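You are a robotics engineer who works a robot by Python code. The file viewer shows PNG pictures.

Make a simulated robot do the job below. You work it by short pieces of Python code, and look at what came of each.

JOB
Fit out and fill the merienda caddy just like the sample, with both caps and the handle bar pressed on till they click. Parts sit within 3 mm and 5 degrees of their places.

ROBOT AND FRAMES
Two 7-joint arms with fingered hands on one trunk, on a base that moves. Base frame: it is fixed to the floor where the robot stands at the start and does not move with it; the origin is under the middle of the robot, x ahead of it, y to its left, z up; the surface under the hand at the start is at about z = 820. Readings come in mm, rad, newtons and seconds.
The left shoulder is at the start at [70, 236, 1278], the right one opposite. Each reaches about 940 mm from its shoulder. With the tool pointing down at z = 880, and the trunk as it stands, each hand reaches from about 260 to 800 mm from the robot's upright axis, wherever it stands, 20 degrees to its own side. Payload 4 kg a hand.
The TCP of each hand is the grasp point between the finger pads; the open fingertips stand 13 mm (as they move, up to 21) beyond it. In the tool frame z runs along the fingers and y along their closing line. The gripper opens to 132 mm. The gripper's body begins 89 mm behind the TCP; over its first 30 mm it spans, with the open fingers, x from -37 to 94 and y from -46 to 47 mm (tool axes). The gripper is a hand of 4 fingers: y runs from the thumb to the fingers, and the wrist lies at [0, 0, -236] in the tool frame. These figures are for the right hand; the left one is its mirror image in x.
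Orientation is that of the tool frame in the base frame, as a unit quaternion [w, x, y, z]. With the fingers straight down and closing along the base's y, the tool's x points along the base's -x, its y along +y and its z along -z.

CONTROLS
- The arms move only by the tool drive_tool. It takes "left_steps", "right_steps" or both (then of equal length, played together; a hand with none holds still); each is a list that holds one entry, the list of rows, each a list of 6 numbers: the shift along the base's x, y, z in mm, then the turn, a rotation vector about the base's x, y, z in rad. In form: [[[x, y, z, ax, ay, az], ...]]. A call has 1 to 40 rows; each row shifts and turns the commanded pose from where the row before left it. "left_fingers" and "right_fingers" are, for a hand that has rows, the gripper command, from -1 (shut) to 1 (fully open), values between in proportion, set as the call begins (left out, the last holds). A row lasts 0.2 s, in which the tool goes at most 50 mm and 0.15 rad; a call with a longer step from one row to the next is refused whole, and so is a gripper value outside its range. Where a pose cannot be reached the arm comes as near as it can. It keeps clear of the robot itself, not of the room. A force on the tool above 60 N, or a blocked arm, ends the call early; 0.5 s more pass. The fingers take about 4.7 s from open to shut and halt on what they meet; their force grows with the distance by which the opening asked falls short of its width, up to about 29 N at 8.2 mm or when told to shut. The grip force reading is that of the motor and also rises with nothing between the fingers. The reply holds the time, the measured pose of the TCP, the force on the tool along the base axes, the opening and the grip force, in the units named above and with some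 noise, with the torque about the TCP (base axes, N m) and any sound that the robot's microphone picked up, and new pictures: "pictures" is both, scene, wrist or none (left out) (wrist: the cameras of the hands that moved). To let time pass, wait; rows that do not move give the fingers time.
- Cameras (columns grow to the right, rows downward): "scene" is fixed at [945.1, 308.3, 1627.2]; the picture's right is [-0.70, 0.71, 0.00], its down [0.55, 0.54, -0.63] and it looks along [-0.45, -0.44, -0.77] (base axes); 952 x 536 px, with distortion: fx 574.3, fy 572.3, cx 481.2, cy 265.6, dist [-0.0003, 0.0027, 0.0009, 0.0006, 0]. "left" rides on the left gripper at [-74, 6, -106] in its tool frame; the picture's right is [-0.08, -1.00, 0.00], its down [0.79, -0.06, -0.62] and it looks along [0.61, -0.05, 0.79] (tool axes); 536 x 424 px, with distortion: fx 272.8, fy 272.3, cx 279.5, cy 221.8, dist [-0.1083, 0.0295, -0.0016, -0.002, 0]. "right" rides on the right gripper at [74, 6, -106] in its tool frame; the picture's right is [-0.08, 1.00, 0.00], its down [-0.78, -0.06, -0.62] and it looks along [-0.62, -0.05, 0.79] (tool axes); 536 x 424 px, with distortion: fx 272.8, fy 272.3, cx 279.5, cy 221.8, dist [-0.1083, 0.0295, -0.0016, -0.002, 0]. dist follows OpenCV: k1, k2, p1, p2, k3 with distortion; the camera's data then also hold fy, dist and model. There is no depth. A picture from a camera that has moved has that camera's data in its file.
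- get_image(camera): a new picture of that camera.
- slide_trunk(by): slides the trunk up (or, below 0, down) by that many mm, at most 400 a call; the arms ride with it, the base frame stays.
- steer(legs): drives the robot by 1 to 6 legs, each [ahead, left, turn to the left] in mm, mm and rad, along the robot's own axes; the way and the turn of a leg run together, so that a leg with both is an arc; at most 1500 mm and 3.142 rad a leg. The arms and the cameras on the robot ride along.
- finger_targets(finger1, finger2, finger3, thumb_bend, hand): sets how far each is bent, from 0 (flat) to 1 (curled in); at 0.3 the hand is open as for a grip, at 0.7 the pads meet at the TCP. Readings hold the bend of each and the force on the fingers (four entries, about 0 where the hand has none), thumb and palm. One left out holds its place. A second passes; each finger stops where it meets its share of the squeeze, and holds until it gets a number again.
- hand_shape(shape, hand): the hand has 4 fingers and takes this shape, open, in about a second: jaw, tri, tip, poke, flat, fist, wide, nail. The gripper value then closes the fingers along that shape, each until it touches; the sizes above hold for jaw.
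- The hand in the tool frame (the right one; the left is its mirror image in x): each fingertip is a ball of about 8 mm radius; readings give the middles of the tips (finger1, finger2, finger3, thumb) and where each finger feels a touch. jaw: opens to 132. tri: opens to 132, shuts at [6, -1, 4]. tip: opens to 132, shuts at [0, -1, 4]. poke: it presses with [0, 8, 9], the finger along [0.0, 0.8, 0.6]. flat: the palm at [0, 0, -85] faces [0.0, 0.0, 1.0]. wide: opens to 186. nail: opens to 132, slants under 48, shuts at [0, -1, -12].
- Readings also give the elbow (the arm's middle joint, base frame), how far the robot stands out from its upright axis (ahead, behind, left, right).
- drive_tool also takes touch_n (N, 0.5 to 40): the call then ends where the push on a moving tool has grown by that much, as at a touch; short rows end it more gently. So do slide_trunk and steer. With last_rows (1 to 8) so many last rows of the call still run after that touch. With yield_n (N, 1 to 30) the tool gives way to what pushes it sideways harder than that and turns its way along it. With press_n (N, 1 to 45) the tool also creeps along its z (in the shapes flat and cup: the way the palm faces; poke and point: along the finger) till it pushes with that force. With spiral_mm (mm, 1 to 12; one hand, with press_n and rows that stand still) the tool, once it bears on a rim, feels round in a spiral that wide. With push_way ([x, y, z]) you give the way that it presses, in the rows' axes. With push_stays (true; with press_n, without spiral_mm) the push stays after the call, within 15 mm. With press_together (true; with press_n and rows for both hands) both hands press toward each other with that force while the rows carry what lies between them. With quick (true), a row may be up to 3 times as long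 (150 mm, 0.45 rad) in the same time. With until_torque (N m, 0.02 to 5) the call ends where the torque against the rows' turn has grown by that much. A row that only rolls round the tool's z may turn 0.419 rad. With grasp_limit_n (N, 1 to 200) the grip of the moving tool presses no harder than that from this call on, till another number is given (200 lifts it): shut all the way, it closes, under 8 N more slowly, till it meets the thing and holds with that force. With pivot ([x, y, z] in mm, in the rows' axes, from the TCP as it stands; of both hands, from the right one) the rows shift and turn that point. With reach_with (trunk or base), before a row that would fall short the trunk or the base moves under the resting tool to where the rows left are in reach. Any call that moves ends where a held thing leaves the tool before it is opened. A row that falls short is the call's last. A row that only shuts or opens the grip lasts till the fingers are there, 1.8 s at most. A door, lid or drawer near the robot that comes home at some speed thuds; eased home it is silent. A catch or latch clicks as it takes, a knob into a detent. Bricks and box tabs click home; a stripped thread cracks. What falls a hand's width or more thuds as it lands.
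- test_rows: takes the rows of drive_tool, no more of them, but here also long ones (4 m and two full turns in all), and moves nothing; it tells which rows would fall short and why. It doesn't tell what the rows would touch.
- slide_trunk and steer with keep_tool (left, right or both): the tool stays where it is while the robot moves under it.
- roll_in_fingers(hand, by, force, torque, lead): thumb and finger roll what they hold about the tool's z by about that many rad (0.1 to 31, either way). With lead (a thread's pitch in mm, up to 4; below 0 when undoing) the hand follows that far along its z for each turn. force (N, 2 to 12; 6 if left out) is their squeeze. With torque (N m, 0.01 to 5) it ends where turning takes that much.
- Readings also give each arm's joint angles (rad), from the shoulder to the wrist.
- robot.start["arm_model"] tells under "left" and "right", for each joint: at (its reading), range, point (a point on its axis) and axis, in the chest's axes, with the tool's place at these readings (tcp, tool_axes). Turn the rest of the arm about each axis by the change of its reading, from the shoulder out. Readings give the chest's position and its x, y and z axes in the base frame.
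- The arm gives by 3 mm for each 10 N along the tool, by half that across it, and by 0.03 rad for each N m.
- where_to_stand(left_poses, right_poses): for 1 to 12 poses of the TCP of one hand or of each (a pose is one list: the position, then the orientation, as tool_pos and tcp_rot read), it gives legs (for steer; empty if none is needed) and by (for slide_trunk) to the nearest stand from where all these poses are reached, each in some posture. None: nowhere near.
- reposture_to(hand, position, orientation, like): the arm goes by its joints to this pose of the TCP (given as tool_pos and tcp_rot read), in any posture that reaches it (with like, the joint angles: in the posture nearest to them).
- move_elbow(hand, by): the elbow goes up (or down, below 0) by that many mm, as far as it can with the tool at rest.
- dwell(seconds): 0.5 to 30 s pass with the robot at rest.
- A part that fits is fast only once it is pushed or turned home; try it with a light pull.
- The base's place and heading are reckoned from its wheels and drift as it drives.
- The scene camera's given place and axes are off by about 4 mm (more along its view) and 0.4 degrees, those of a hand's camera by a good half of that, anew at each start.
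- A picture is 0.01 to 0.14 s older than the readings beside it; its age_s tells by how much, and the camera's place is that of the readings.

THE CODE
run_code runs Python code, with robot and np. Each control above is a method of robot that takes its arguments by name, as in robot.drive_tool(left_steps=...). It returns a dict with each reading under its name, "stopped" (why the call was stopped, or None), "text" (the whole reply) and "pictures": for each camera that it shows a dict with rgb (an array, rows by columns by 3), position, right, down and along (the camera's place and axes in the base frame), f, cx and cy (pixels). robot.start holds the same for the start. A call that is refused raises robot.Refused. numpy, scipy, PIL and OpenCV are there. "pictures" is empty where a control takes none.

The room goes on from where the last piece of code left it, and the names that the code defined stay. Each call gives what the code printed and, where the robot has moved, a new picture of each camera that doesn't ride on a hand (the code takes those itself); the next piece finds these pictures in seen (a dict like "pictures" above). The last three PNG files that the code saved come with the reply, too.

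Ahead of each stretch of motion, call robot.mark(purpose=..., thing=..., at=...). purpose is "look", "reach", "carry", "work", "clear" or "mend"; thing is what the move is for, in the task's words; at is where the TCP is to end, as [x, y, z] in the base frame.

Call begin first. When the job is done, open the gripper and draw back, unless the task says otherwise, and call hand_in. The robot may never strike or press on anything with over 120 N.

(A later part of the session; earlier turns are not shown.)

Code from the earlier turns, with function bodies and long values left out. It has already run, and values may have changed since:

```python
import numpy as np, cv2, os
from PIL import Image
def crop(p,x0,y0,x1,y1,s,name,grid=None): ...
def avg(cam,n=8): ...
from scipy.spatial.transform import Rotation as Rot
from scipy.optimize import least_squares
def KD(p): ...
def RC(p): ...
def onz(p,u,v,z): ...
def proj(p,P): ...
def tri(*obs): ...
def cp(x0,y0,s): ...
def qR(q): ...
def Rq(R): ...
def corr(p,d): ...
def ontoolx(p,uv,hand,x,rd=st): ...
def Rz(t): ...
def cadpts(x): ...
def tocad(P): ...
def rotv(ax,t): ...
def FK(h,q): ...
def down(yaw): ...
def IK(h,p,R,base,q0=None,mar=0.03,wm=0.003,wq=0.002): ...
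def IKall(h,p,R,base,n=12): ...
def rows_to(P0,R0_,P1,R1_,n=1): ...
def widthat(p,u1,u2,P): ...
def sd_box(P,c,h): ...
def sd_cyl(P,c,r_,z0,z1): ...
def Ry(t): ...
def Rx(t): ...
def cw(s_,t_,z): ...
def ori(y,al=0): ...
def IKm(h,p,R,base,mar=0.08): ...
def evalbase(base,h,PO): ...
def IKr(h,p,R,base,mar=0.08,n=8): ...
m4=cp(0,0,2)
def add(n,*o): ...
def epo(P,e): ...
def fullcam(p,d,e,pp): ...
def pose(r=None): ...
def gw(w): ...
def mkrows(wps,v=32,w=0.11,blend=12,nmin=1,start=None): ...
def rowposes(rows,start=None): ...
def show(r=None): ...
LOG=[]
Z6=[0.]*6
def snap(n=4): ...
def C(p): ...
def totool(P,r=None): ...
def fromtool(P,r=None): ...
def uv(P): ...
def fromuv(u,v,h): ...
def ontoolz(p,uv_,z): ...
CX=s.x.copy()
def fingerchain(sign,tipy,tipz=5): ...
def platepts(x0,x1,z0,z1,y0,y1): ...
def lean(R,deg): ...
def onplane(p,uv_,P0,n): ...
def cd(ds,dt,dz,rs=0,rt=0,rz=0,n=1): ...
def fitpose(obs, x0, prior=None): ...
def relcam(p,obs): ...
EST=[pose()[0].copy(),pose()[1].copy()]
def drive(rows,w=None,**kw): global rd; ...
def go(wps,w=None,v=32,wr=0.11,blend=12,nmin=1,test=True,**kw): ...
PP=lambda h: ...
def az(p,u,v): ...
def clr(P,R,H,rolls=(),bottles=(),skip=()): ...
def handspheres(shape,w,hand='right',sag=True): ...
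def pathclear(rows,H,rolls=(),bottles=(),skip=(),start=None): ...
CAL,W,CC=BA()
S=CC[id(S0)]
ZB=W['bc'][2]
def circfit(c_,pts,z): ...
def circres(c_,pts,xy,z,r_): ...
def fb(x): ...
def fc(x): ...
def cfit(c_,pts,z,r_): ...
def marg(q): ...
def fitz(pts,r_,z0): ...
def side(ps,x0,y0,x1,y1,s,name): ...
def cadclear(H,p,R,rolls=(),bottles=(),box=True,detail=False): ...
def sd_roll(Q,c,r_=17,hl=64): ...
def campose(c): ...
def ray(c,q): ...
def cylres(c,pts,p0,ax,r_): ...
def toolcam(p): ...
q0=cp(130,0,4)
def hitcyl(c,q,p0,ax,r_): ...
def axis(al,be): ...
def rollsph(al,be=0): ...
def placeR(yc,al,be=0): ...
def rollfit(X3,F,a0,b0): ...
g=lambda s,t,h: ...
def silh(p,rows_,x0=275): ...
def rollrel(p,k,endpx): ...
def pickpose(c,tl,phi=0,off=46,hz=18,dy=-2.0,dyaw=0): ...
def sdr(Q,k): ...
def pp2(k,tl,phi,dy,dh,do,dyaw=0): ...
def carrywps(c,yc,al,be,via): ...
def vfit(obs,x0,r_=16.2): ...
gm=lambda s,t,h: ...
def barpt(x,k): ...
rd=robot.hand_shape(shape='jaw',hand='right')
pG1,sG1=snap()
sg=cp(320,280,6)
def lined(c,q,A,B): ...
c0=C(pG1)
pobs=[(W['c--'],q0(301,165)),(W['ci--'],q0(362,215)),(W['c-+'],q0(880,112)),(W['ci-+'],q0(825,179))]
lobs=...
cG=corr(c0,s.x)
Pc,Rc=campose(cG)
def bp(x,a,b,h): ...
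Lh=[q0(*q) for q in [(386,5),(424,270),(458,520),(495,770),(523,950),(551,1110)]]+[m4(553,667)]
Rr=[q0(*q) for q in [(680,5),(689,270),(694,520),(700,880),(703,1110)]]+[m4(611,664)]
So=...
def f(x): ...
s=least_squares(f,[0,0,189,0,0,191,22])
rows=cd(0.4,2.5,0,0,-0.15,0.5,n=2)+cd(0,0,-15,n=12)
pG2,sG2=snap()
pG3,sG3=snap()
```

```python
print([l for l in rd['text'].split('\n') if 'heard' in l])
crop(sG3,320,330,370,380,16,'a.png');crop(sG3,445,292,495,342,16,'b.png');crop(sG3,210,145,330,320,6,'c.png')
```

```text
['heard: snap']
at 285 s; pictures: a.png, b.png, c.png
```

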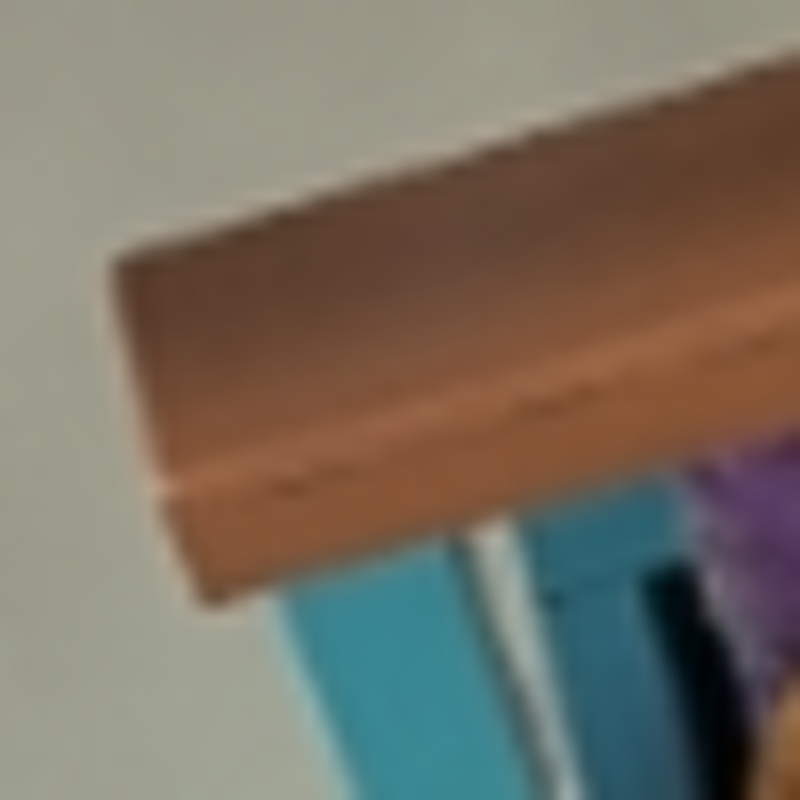

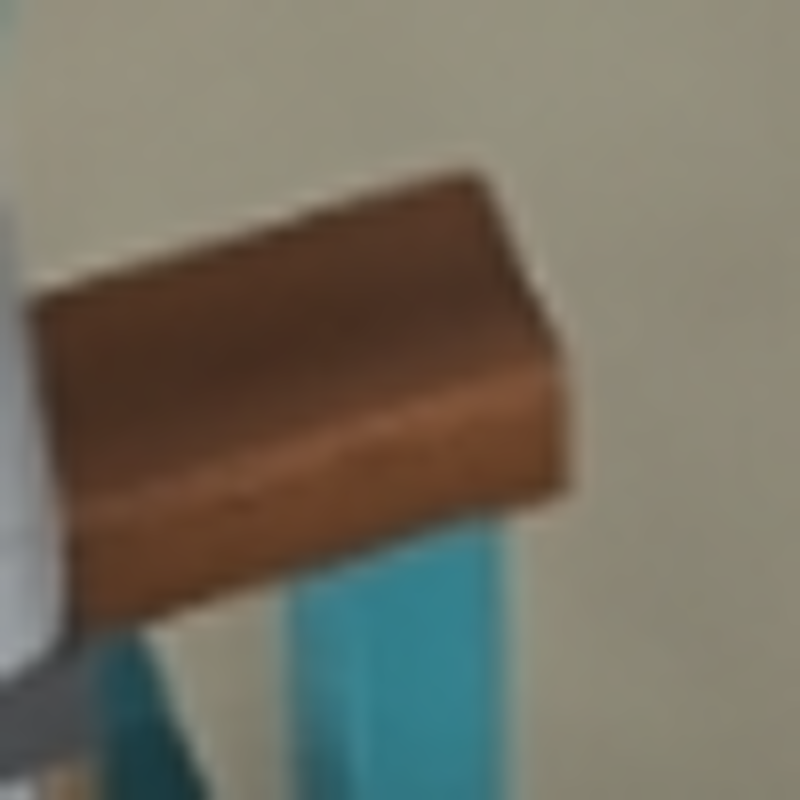

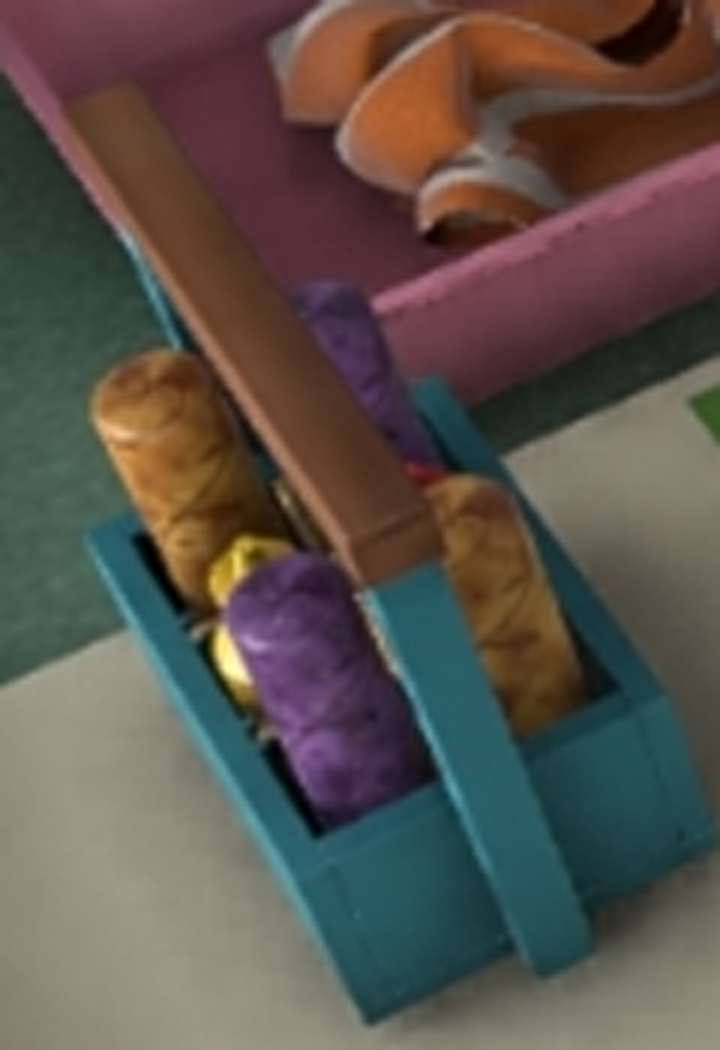

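```python
nt=Rz(CX[2])@[0,1,0]
for nm,q in (('far',cp(320,330,16)(205,614)),('near',cp(445,292,16)(572,493))): print(nm,tocad(onplane(S,q,cw(0,11,0),nt)))
for nm,q in (('post far',sg(101,510)),('post near',sg(938,254))): print(nm,tocad(onplane(S,q,cw(0,8.7,0),nt)))
drive(cd(0,0,9,n=3)+cd(0,0,3,n=2)+[Z6]*2)
Fz=rd['right_mean force'][2]
dz=float(np.clip((Fz+3.3)/2.1,0,3.5));print('more',dz)
if dz>0.4: drive(cd(0,0,dz,n=2)+[Z6]*2)
print(tocad(pose()[0]))
pG4,sG4=snap()
side([sG3,sG4],320,290,490,455,5,'c.png');side([pG3,pG4],200,0,350,400,3,'a.png')
```

```text
far [ 95.94  11.   173.19]
near [-95.87  11.   173.17]
post far [ 90.35   8.7  174.2 ]
post near [-90.65   8.7  173.76]
t 286.0 stopped None | P [ 722.3  -23.1 1023.4] yaw -25.43 z [-0.003, -0.003, -1.0] | F [-0.4, 0.2, -1.2] T [0.07, -0.04, -0.01] | w 17.4 g 27.9 [8.6, 9.5, 8.6, 0.1, 26.9, 0.1]
   tips [[23.1, 16.5, 5.4], [0.0, 16.7, 5.0], [-23.3, 15.9, 4.5], [0.2, -18.2, 2.9]] q [1.546, 0.923, -1.911, 1.574, -1.213, -0.017, 1.566] chest [89.5, 56.9, 1455.8]
   * right_mean force: [-1.17, -0.38, 0.74]
   * right_touch: [[23.0, 11.0, 4.4], [-0.4, 11.0, 5.3], [-23.2, 9.2, 4.3], [-0.7, -11.7, 3.7]]
   * right joints allow a turn about the tool's z of: [1.571, -4.712]
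more 1.9238095238095236
t 286.9 stopped None | P [ 723.1  -22.9 1023.6] yaw -25.43 z [-0.005, -0.005, -1.0] | F [-1.1, 0.2, -5.1] T [0.09, -0.04, 0.01] | w 17.3 g 28.0 [8.2, 9.0, 8.1, 0.0, 25.8, 0.0]
   tips [[23.1, 16.5, 5.4], [0.0, 16.7, 5.0], [-23.3, 15.9, 4.5], [0.2, -18.2, 2.9]] q [1.548, 0.922, -1.909, 1.573, -1.216, -0.016, 1.566] chest [90.0, 56.8, 1455.8]
   * right_mean force: [-2.13, -0.27, -4.18]
   * right_touch: [[23.0, 12.4, 4.9], [-0.2, 10.6, 5.2], [-22.9, 10.2, 5.3], [0.0, -11.0, 3.5]]
   * right joints allow a turn about the tool's z of: [1.571, -4.712]
[-12.4    0.5  188.98]
at 287 s; pictures: scene, c.png, a.png
```

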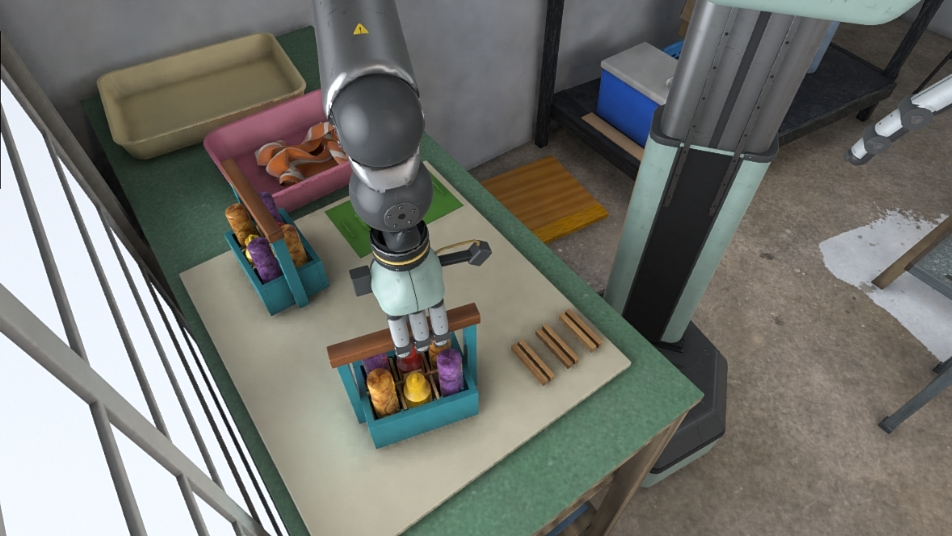

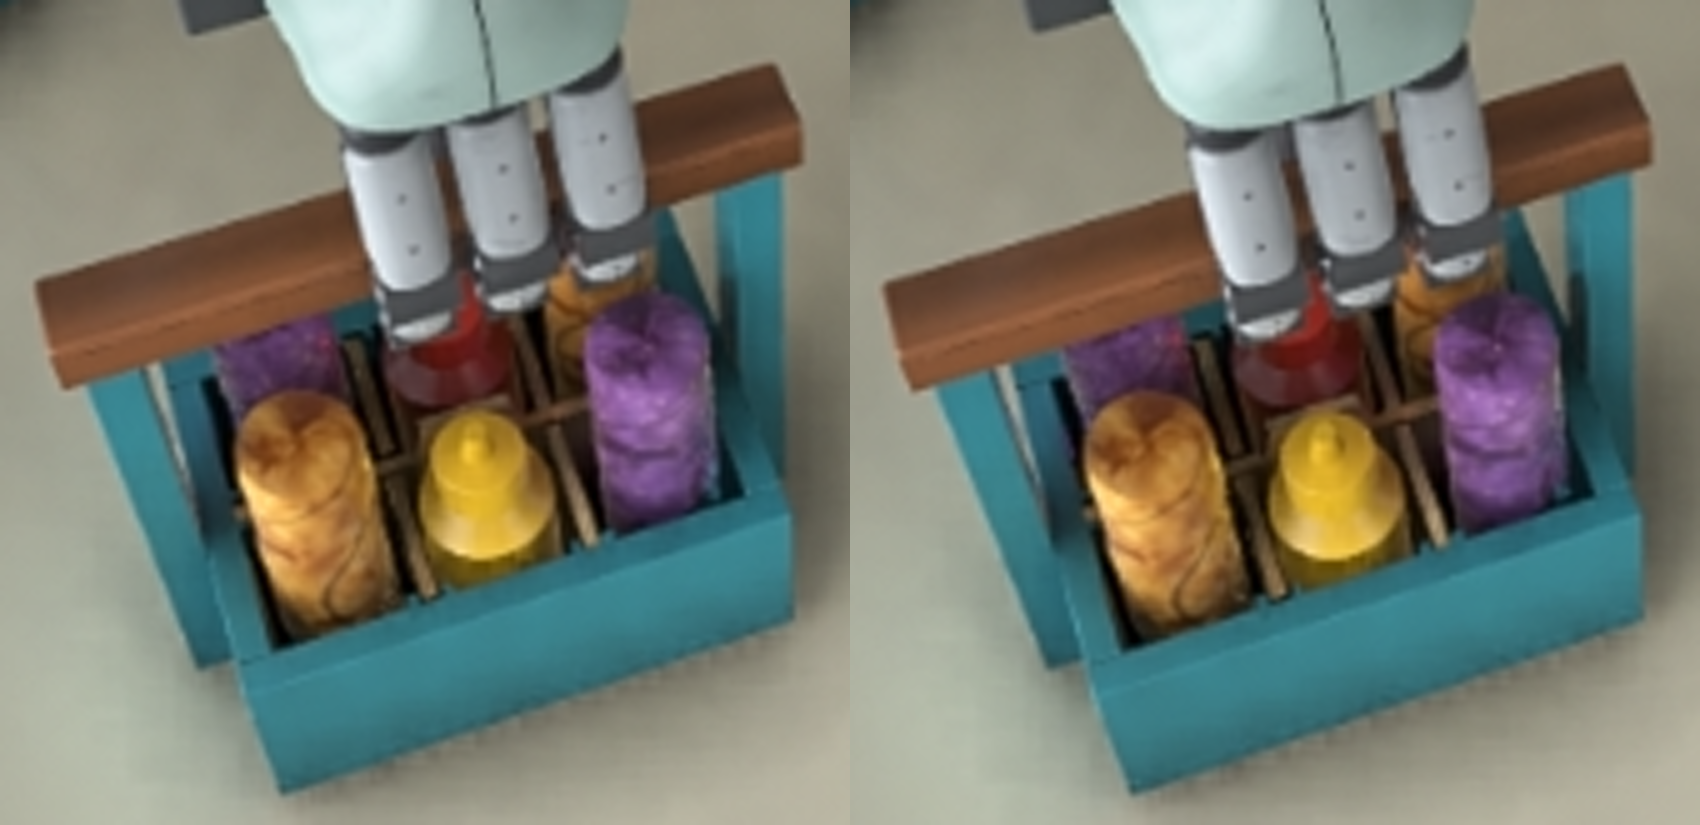

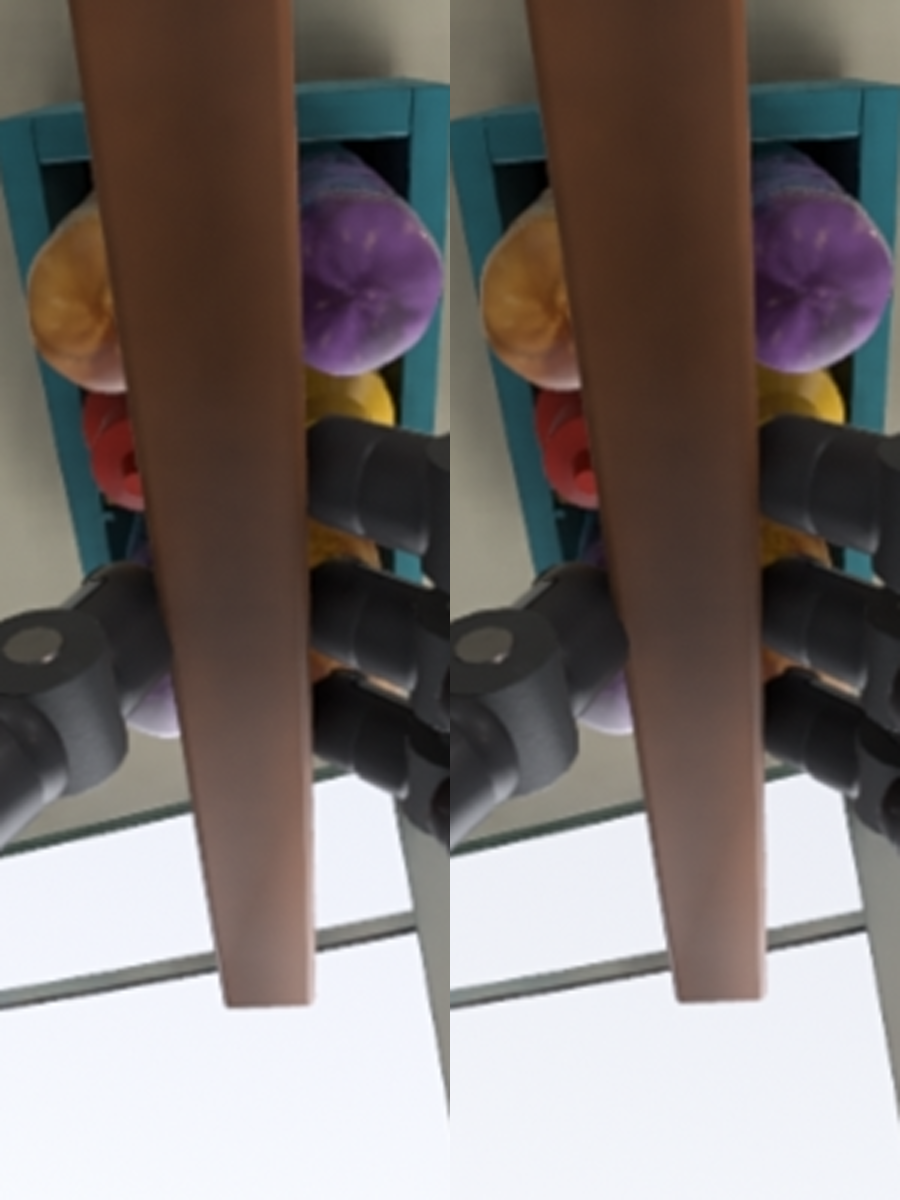

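```python
end=np.array([570,-130,ZB+285.])
robot.mark(purpose='clear',thing='handle bar',at=[float(x) for x in end])
drive(cd(0,0,-1.7)+[Z6]*4,w=132,grasp_limit_n=200)
assert rd['right_gripper_width']>32
P0=EST[0].copy()
opts=[[(P0+[0,0,60],EST[1]),(end,ori(-10,-15))],[(P0+[0,0,60],EST[1]),(np.array([610,-110,ZB+275.]),ori(-10,-20))],[(P0+[0,0,60],EST[1]),(np.array([640,-110,ZB+270.]),ori(0,-20))]]
for wps in opts:
    t=robot.test_rows(right_steps=[mkrows(wps,30,0.11,10,start=tuple(EST))])['text']
    if 'every row' in t: break
    print(t[:200])
robot.mark(purpose='clear',thing='handle bar',at=[float(x) for x in wps[-1][0]])
go(wps,v=30,blend=10)
pH,sH=snap(6)
crop(sH,200,140,500,460,3,'a.png');crop(sH,320,280,500,460,6,'c.png')
Image.fromarray(cv2.resize(pH['rgb'],None,fx=2,fy=2,interpolation=cv2.INTER_CUBIC)[::-1,::-1]).save('b.png')
print([(r_['clock'],l) for r_ in LOG for l in r_['text'].split('\n') if l.startswith('heard')])
```

```text
t 288.4 stopped None | P [ 723.5  -22.8 1023.7] yaw -25.43 z [-0.003, -0.005, -1.0] | F [0.3, 0.0, 0.4] T [0.02, 0.01, 0.03] | w 58.6 g 0.1 [0.0, 0.0, 0.1, 0.0, 0.0, 0.0]
   tips [[22.9, 38.3, 4.6], [0.4, 38.1, 5.7], [-22.5, 38.4, 5.0], [-0.4, -38.4, 3.5]] q [1.548, 0.92, -1.909, 1.569, -1.216, -0.017, 1.566] chest [89.7, 57.0, 1455.9]
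   * right_mean force: [-0.58, 0.09, -0.36]
   * right joints allow a turn about the tool's z of: [1.571, -4.712]
t 291.8 stopped None | P [ 570.4 -129.2 1121.2] yaw -9.60 z [0.261, -0.044, -0.964] | F [0.3, 0.2, 0.0] T [0.0, -0.02, -0.01] | w 132.1 g 0.1 [0.1, 0.0, 0.0, 0.0, 0.0, 0.0]
   tips [[22.5, 74.4, 6.6], [0.2, 74.1, 4.5], [-23.6, 74.4, 5.5], [-0.4, -74.9, 3.6]] q [2.002, 1.438, -2.162, 2.517, -1.463, -0.368, 1.703] chest [88.7, 55.6, 1456.6]
   * right joints allow a turn about the tool's z of: [1.222, -4.712]
[(17.9, 'heard: thud'), (118.3, 'heard: snap'), (151.4, 'heard: snap'), (284.5, 'heard: snap')]
at 292 s; pictures: scene, a.png, c.png, b.png
```

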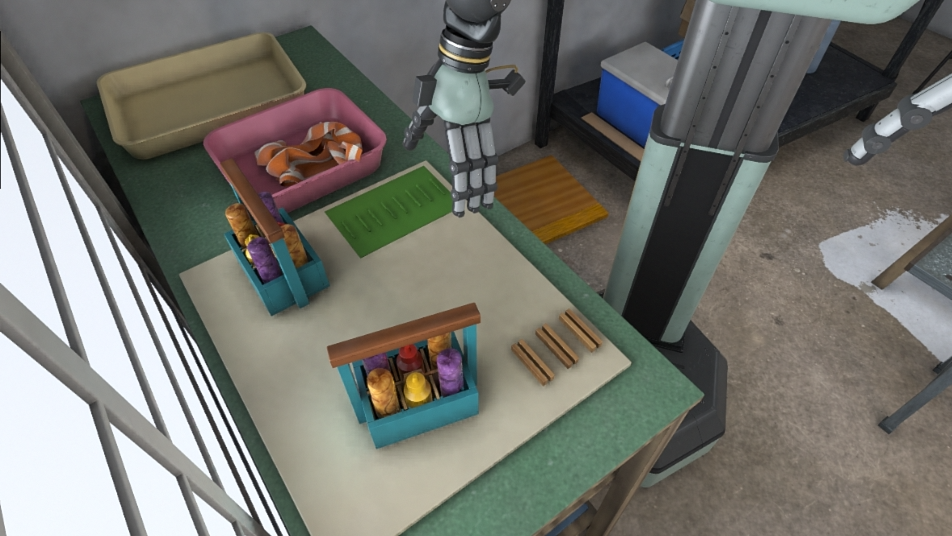

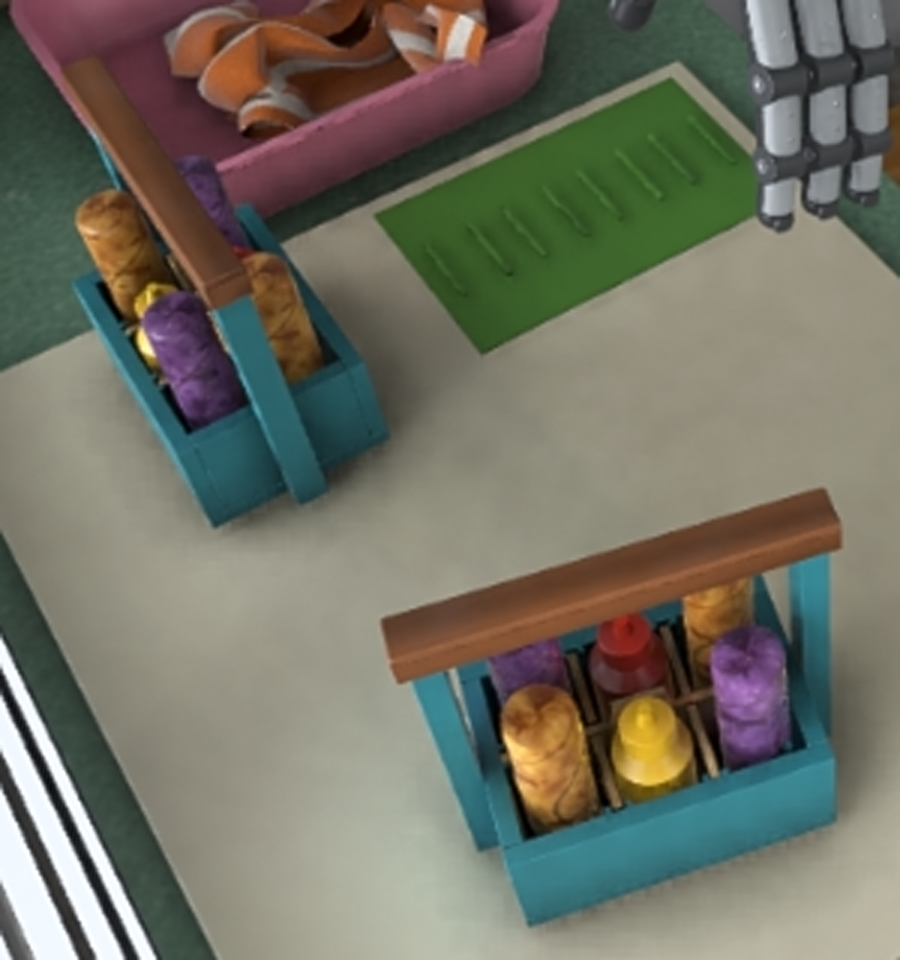

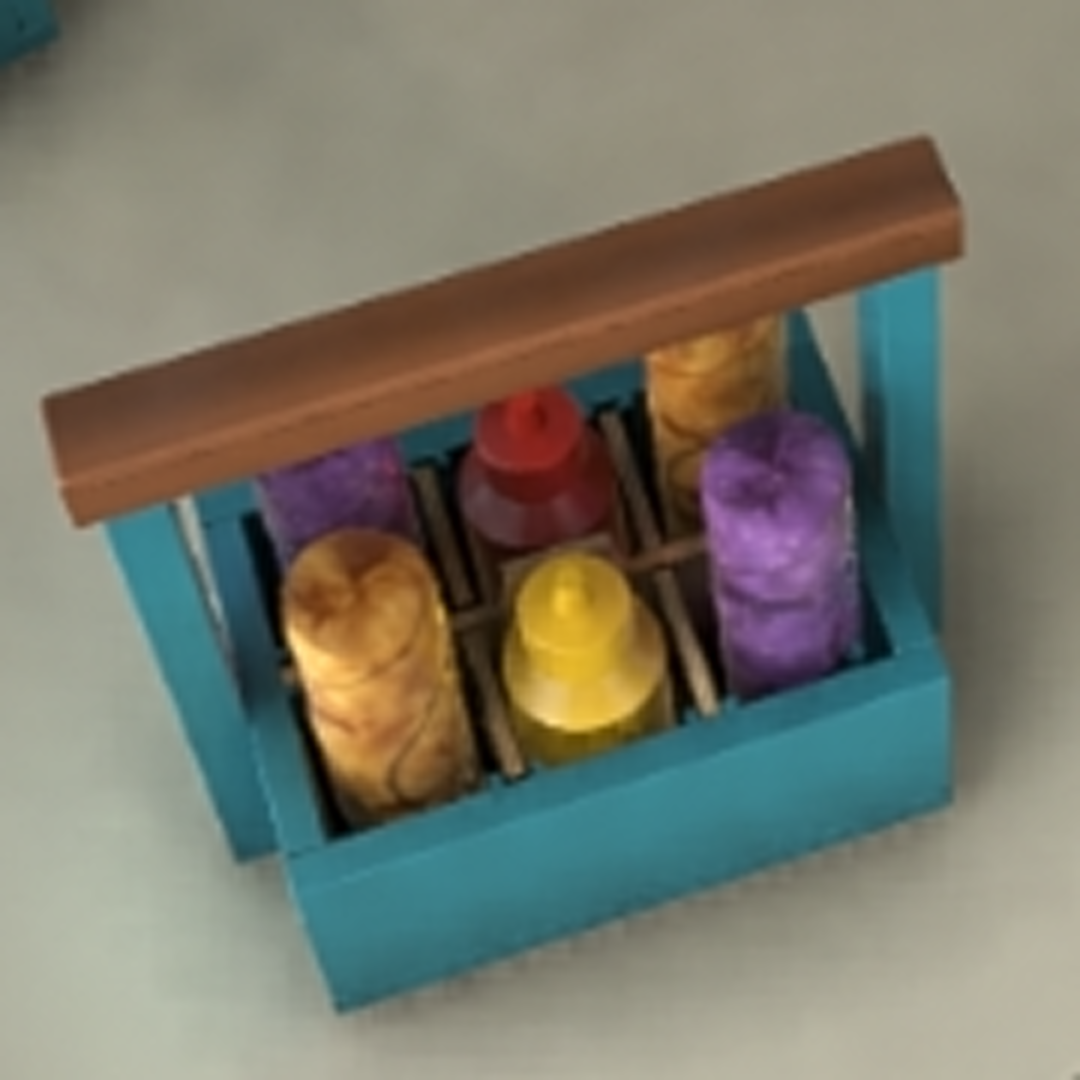

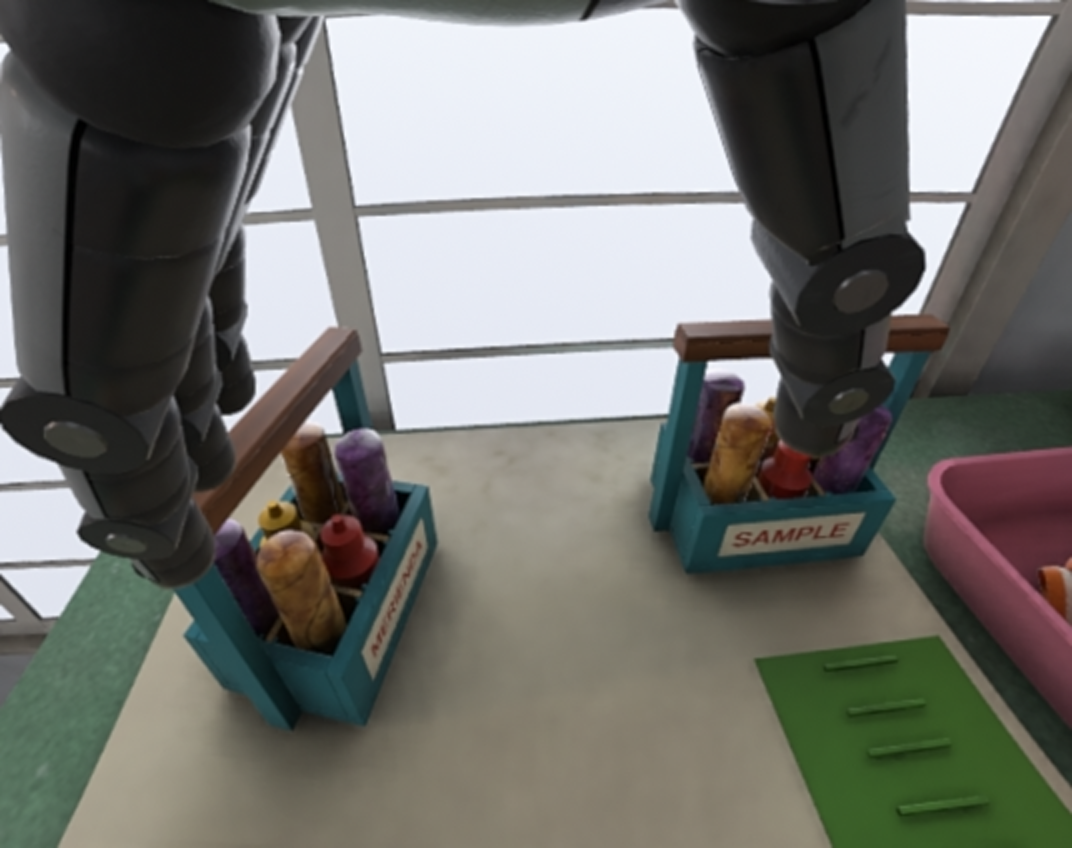

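Request:
hand_in()

```text
Handed in.
```

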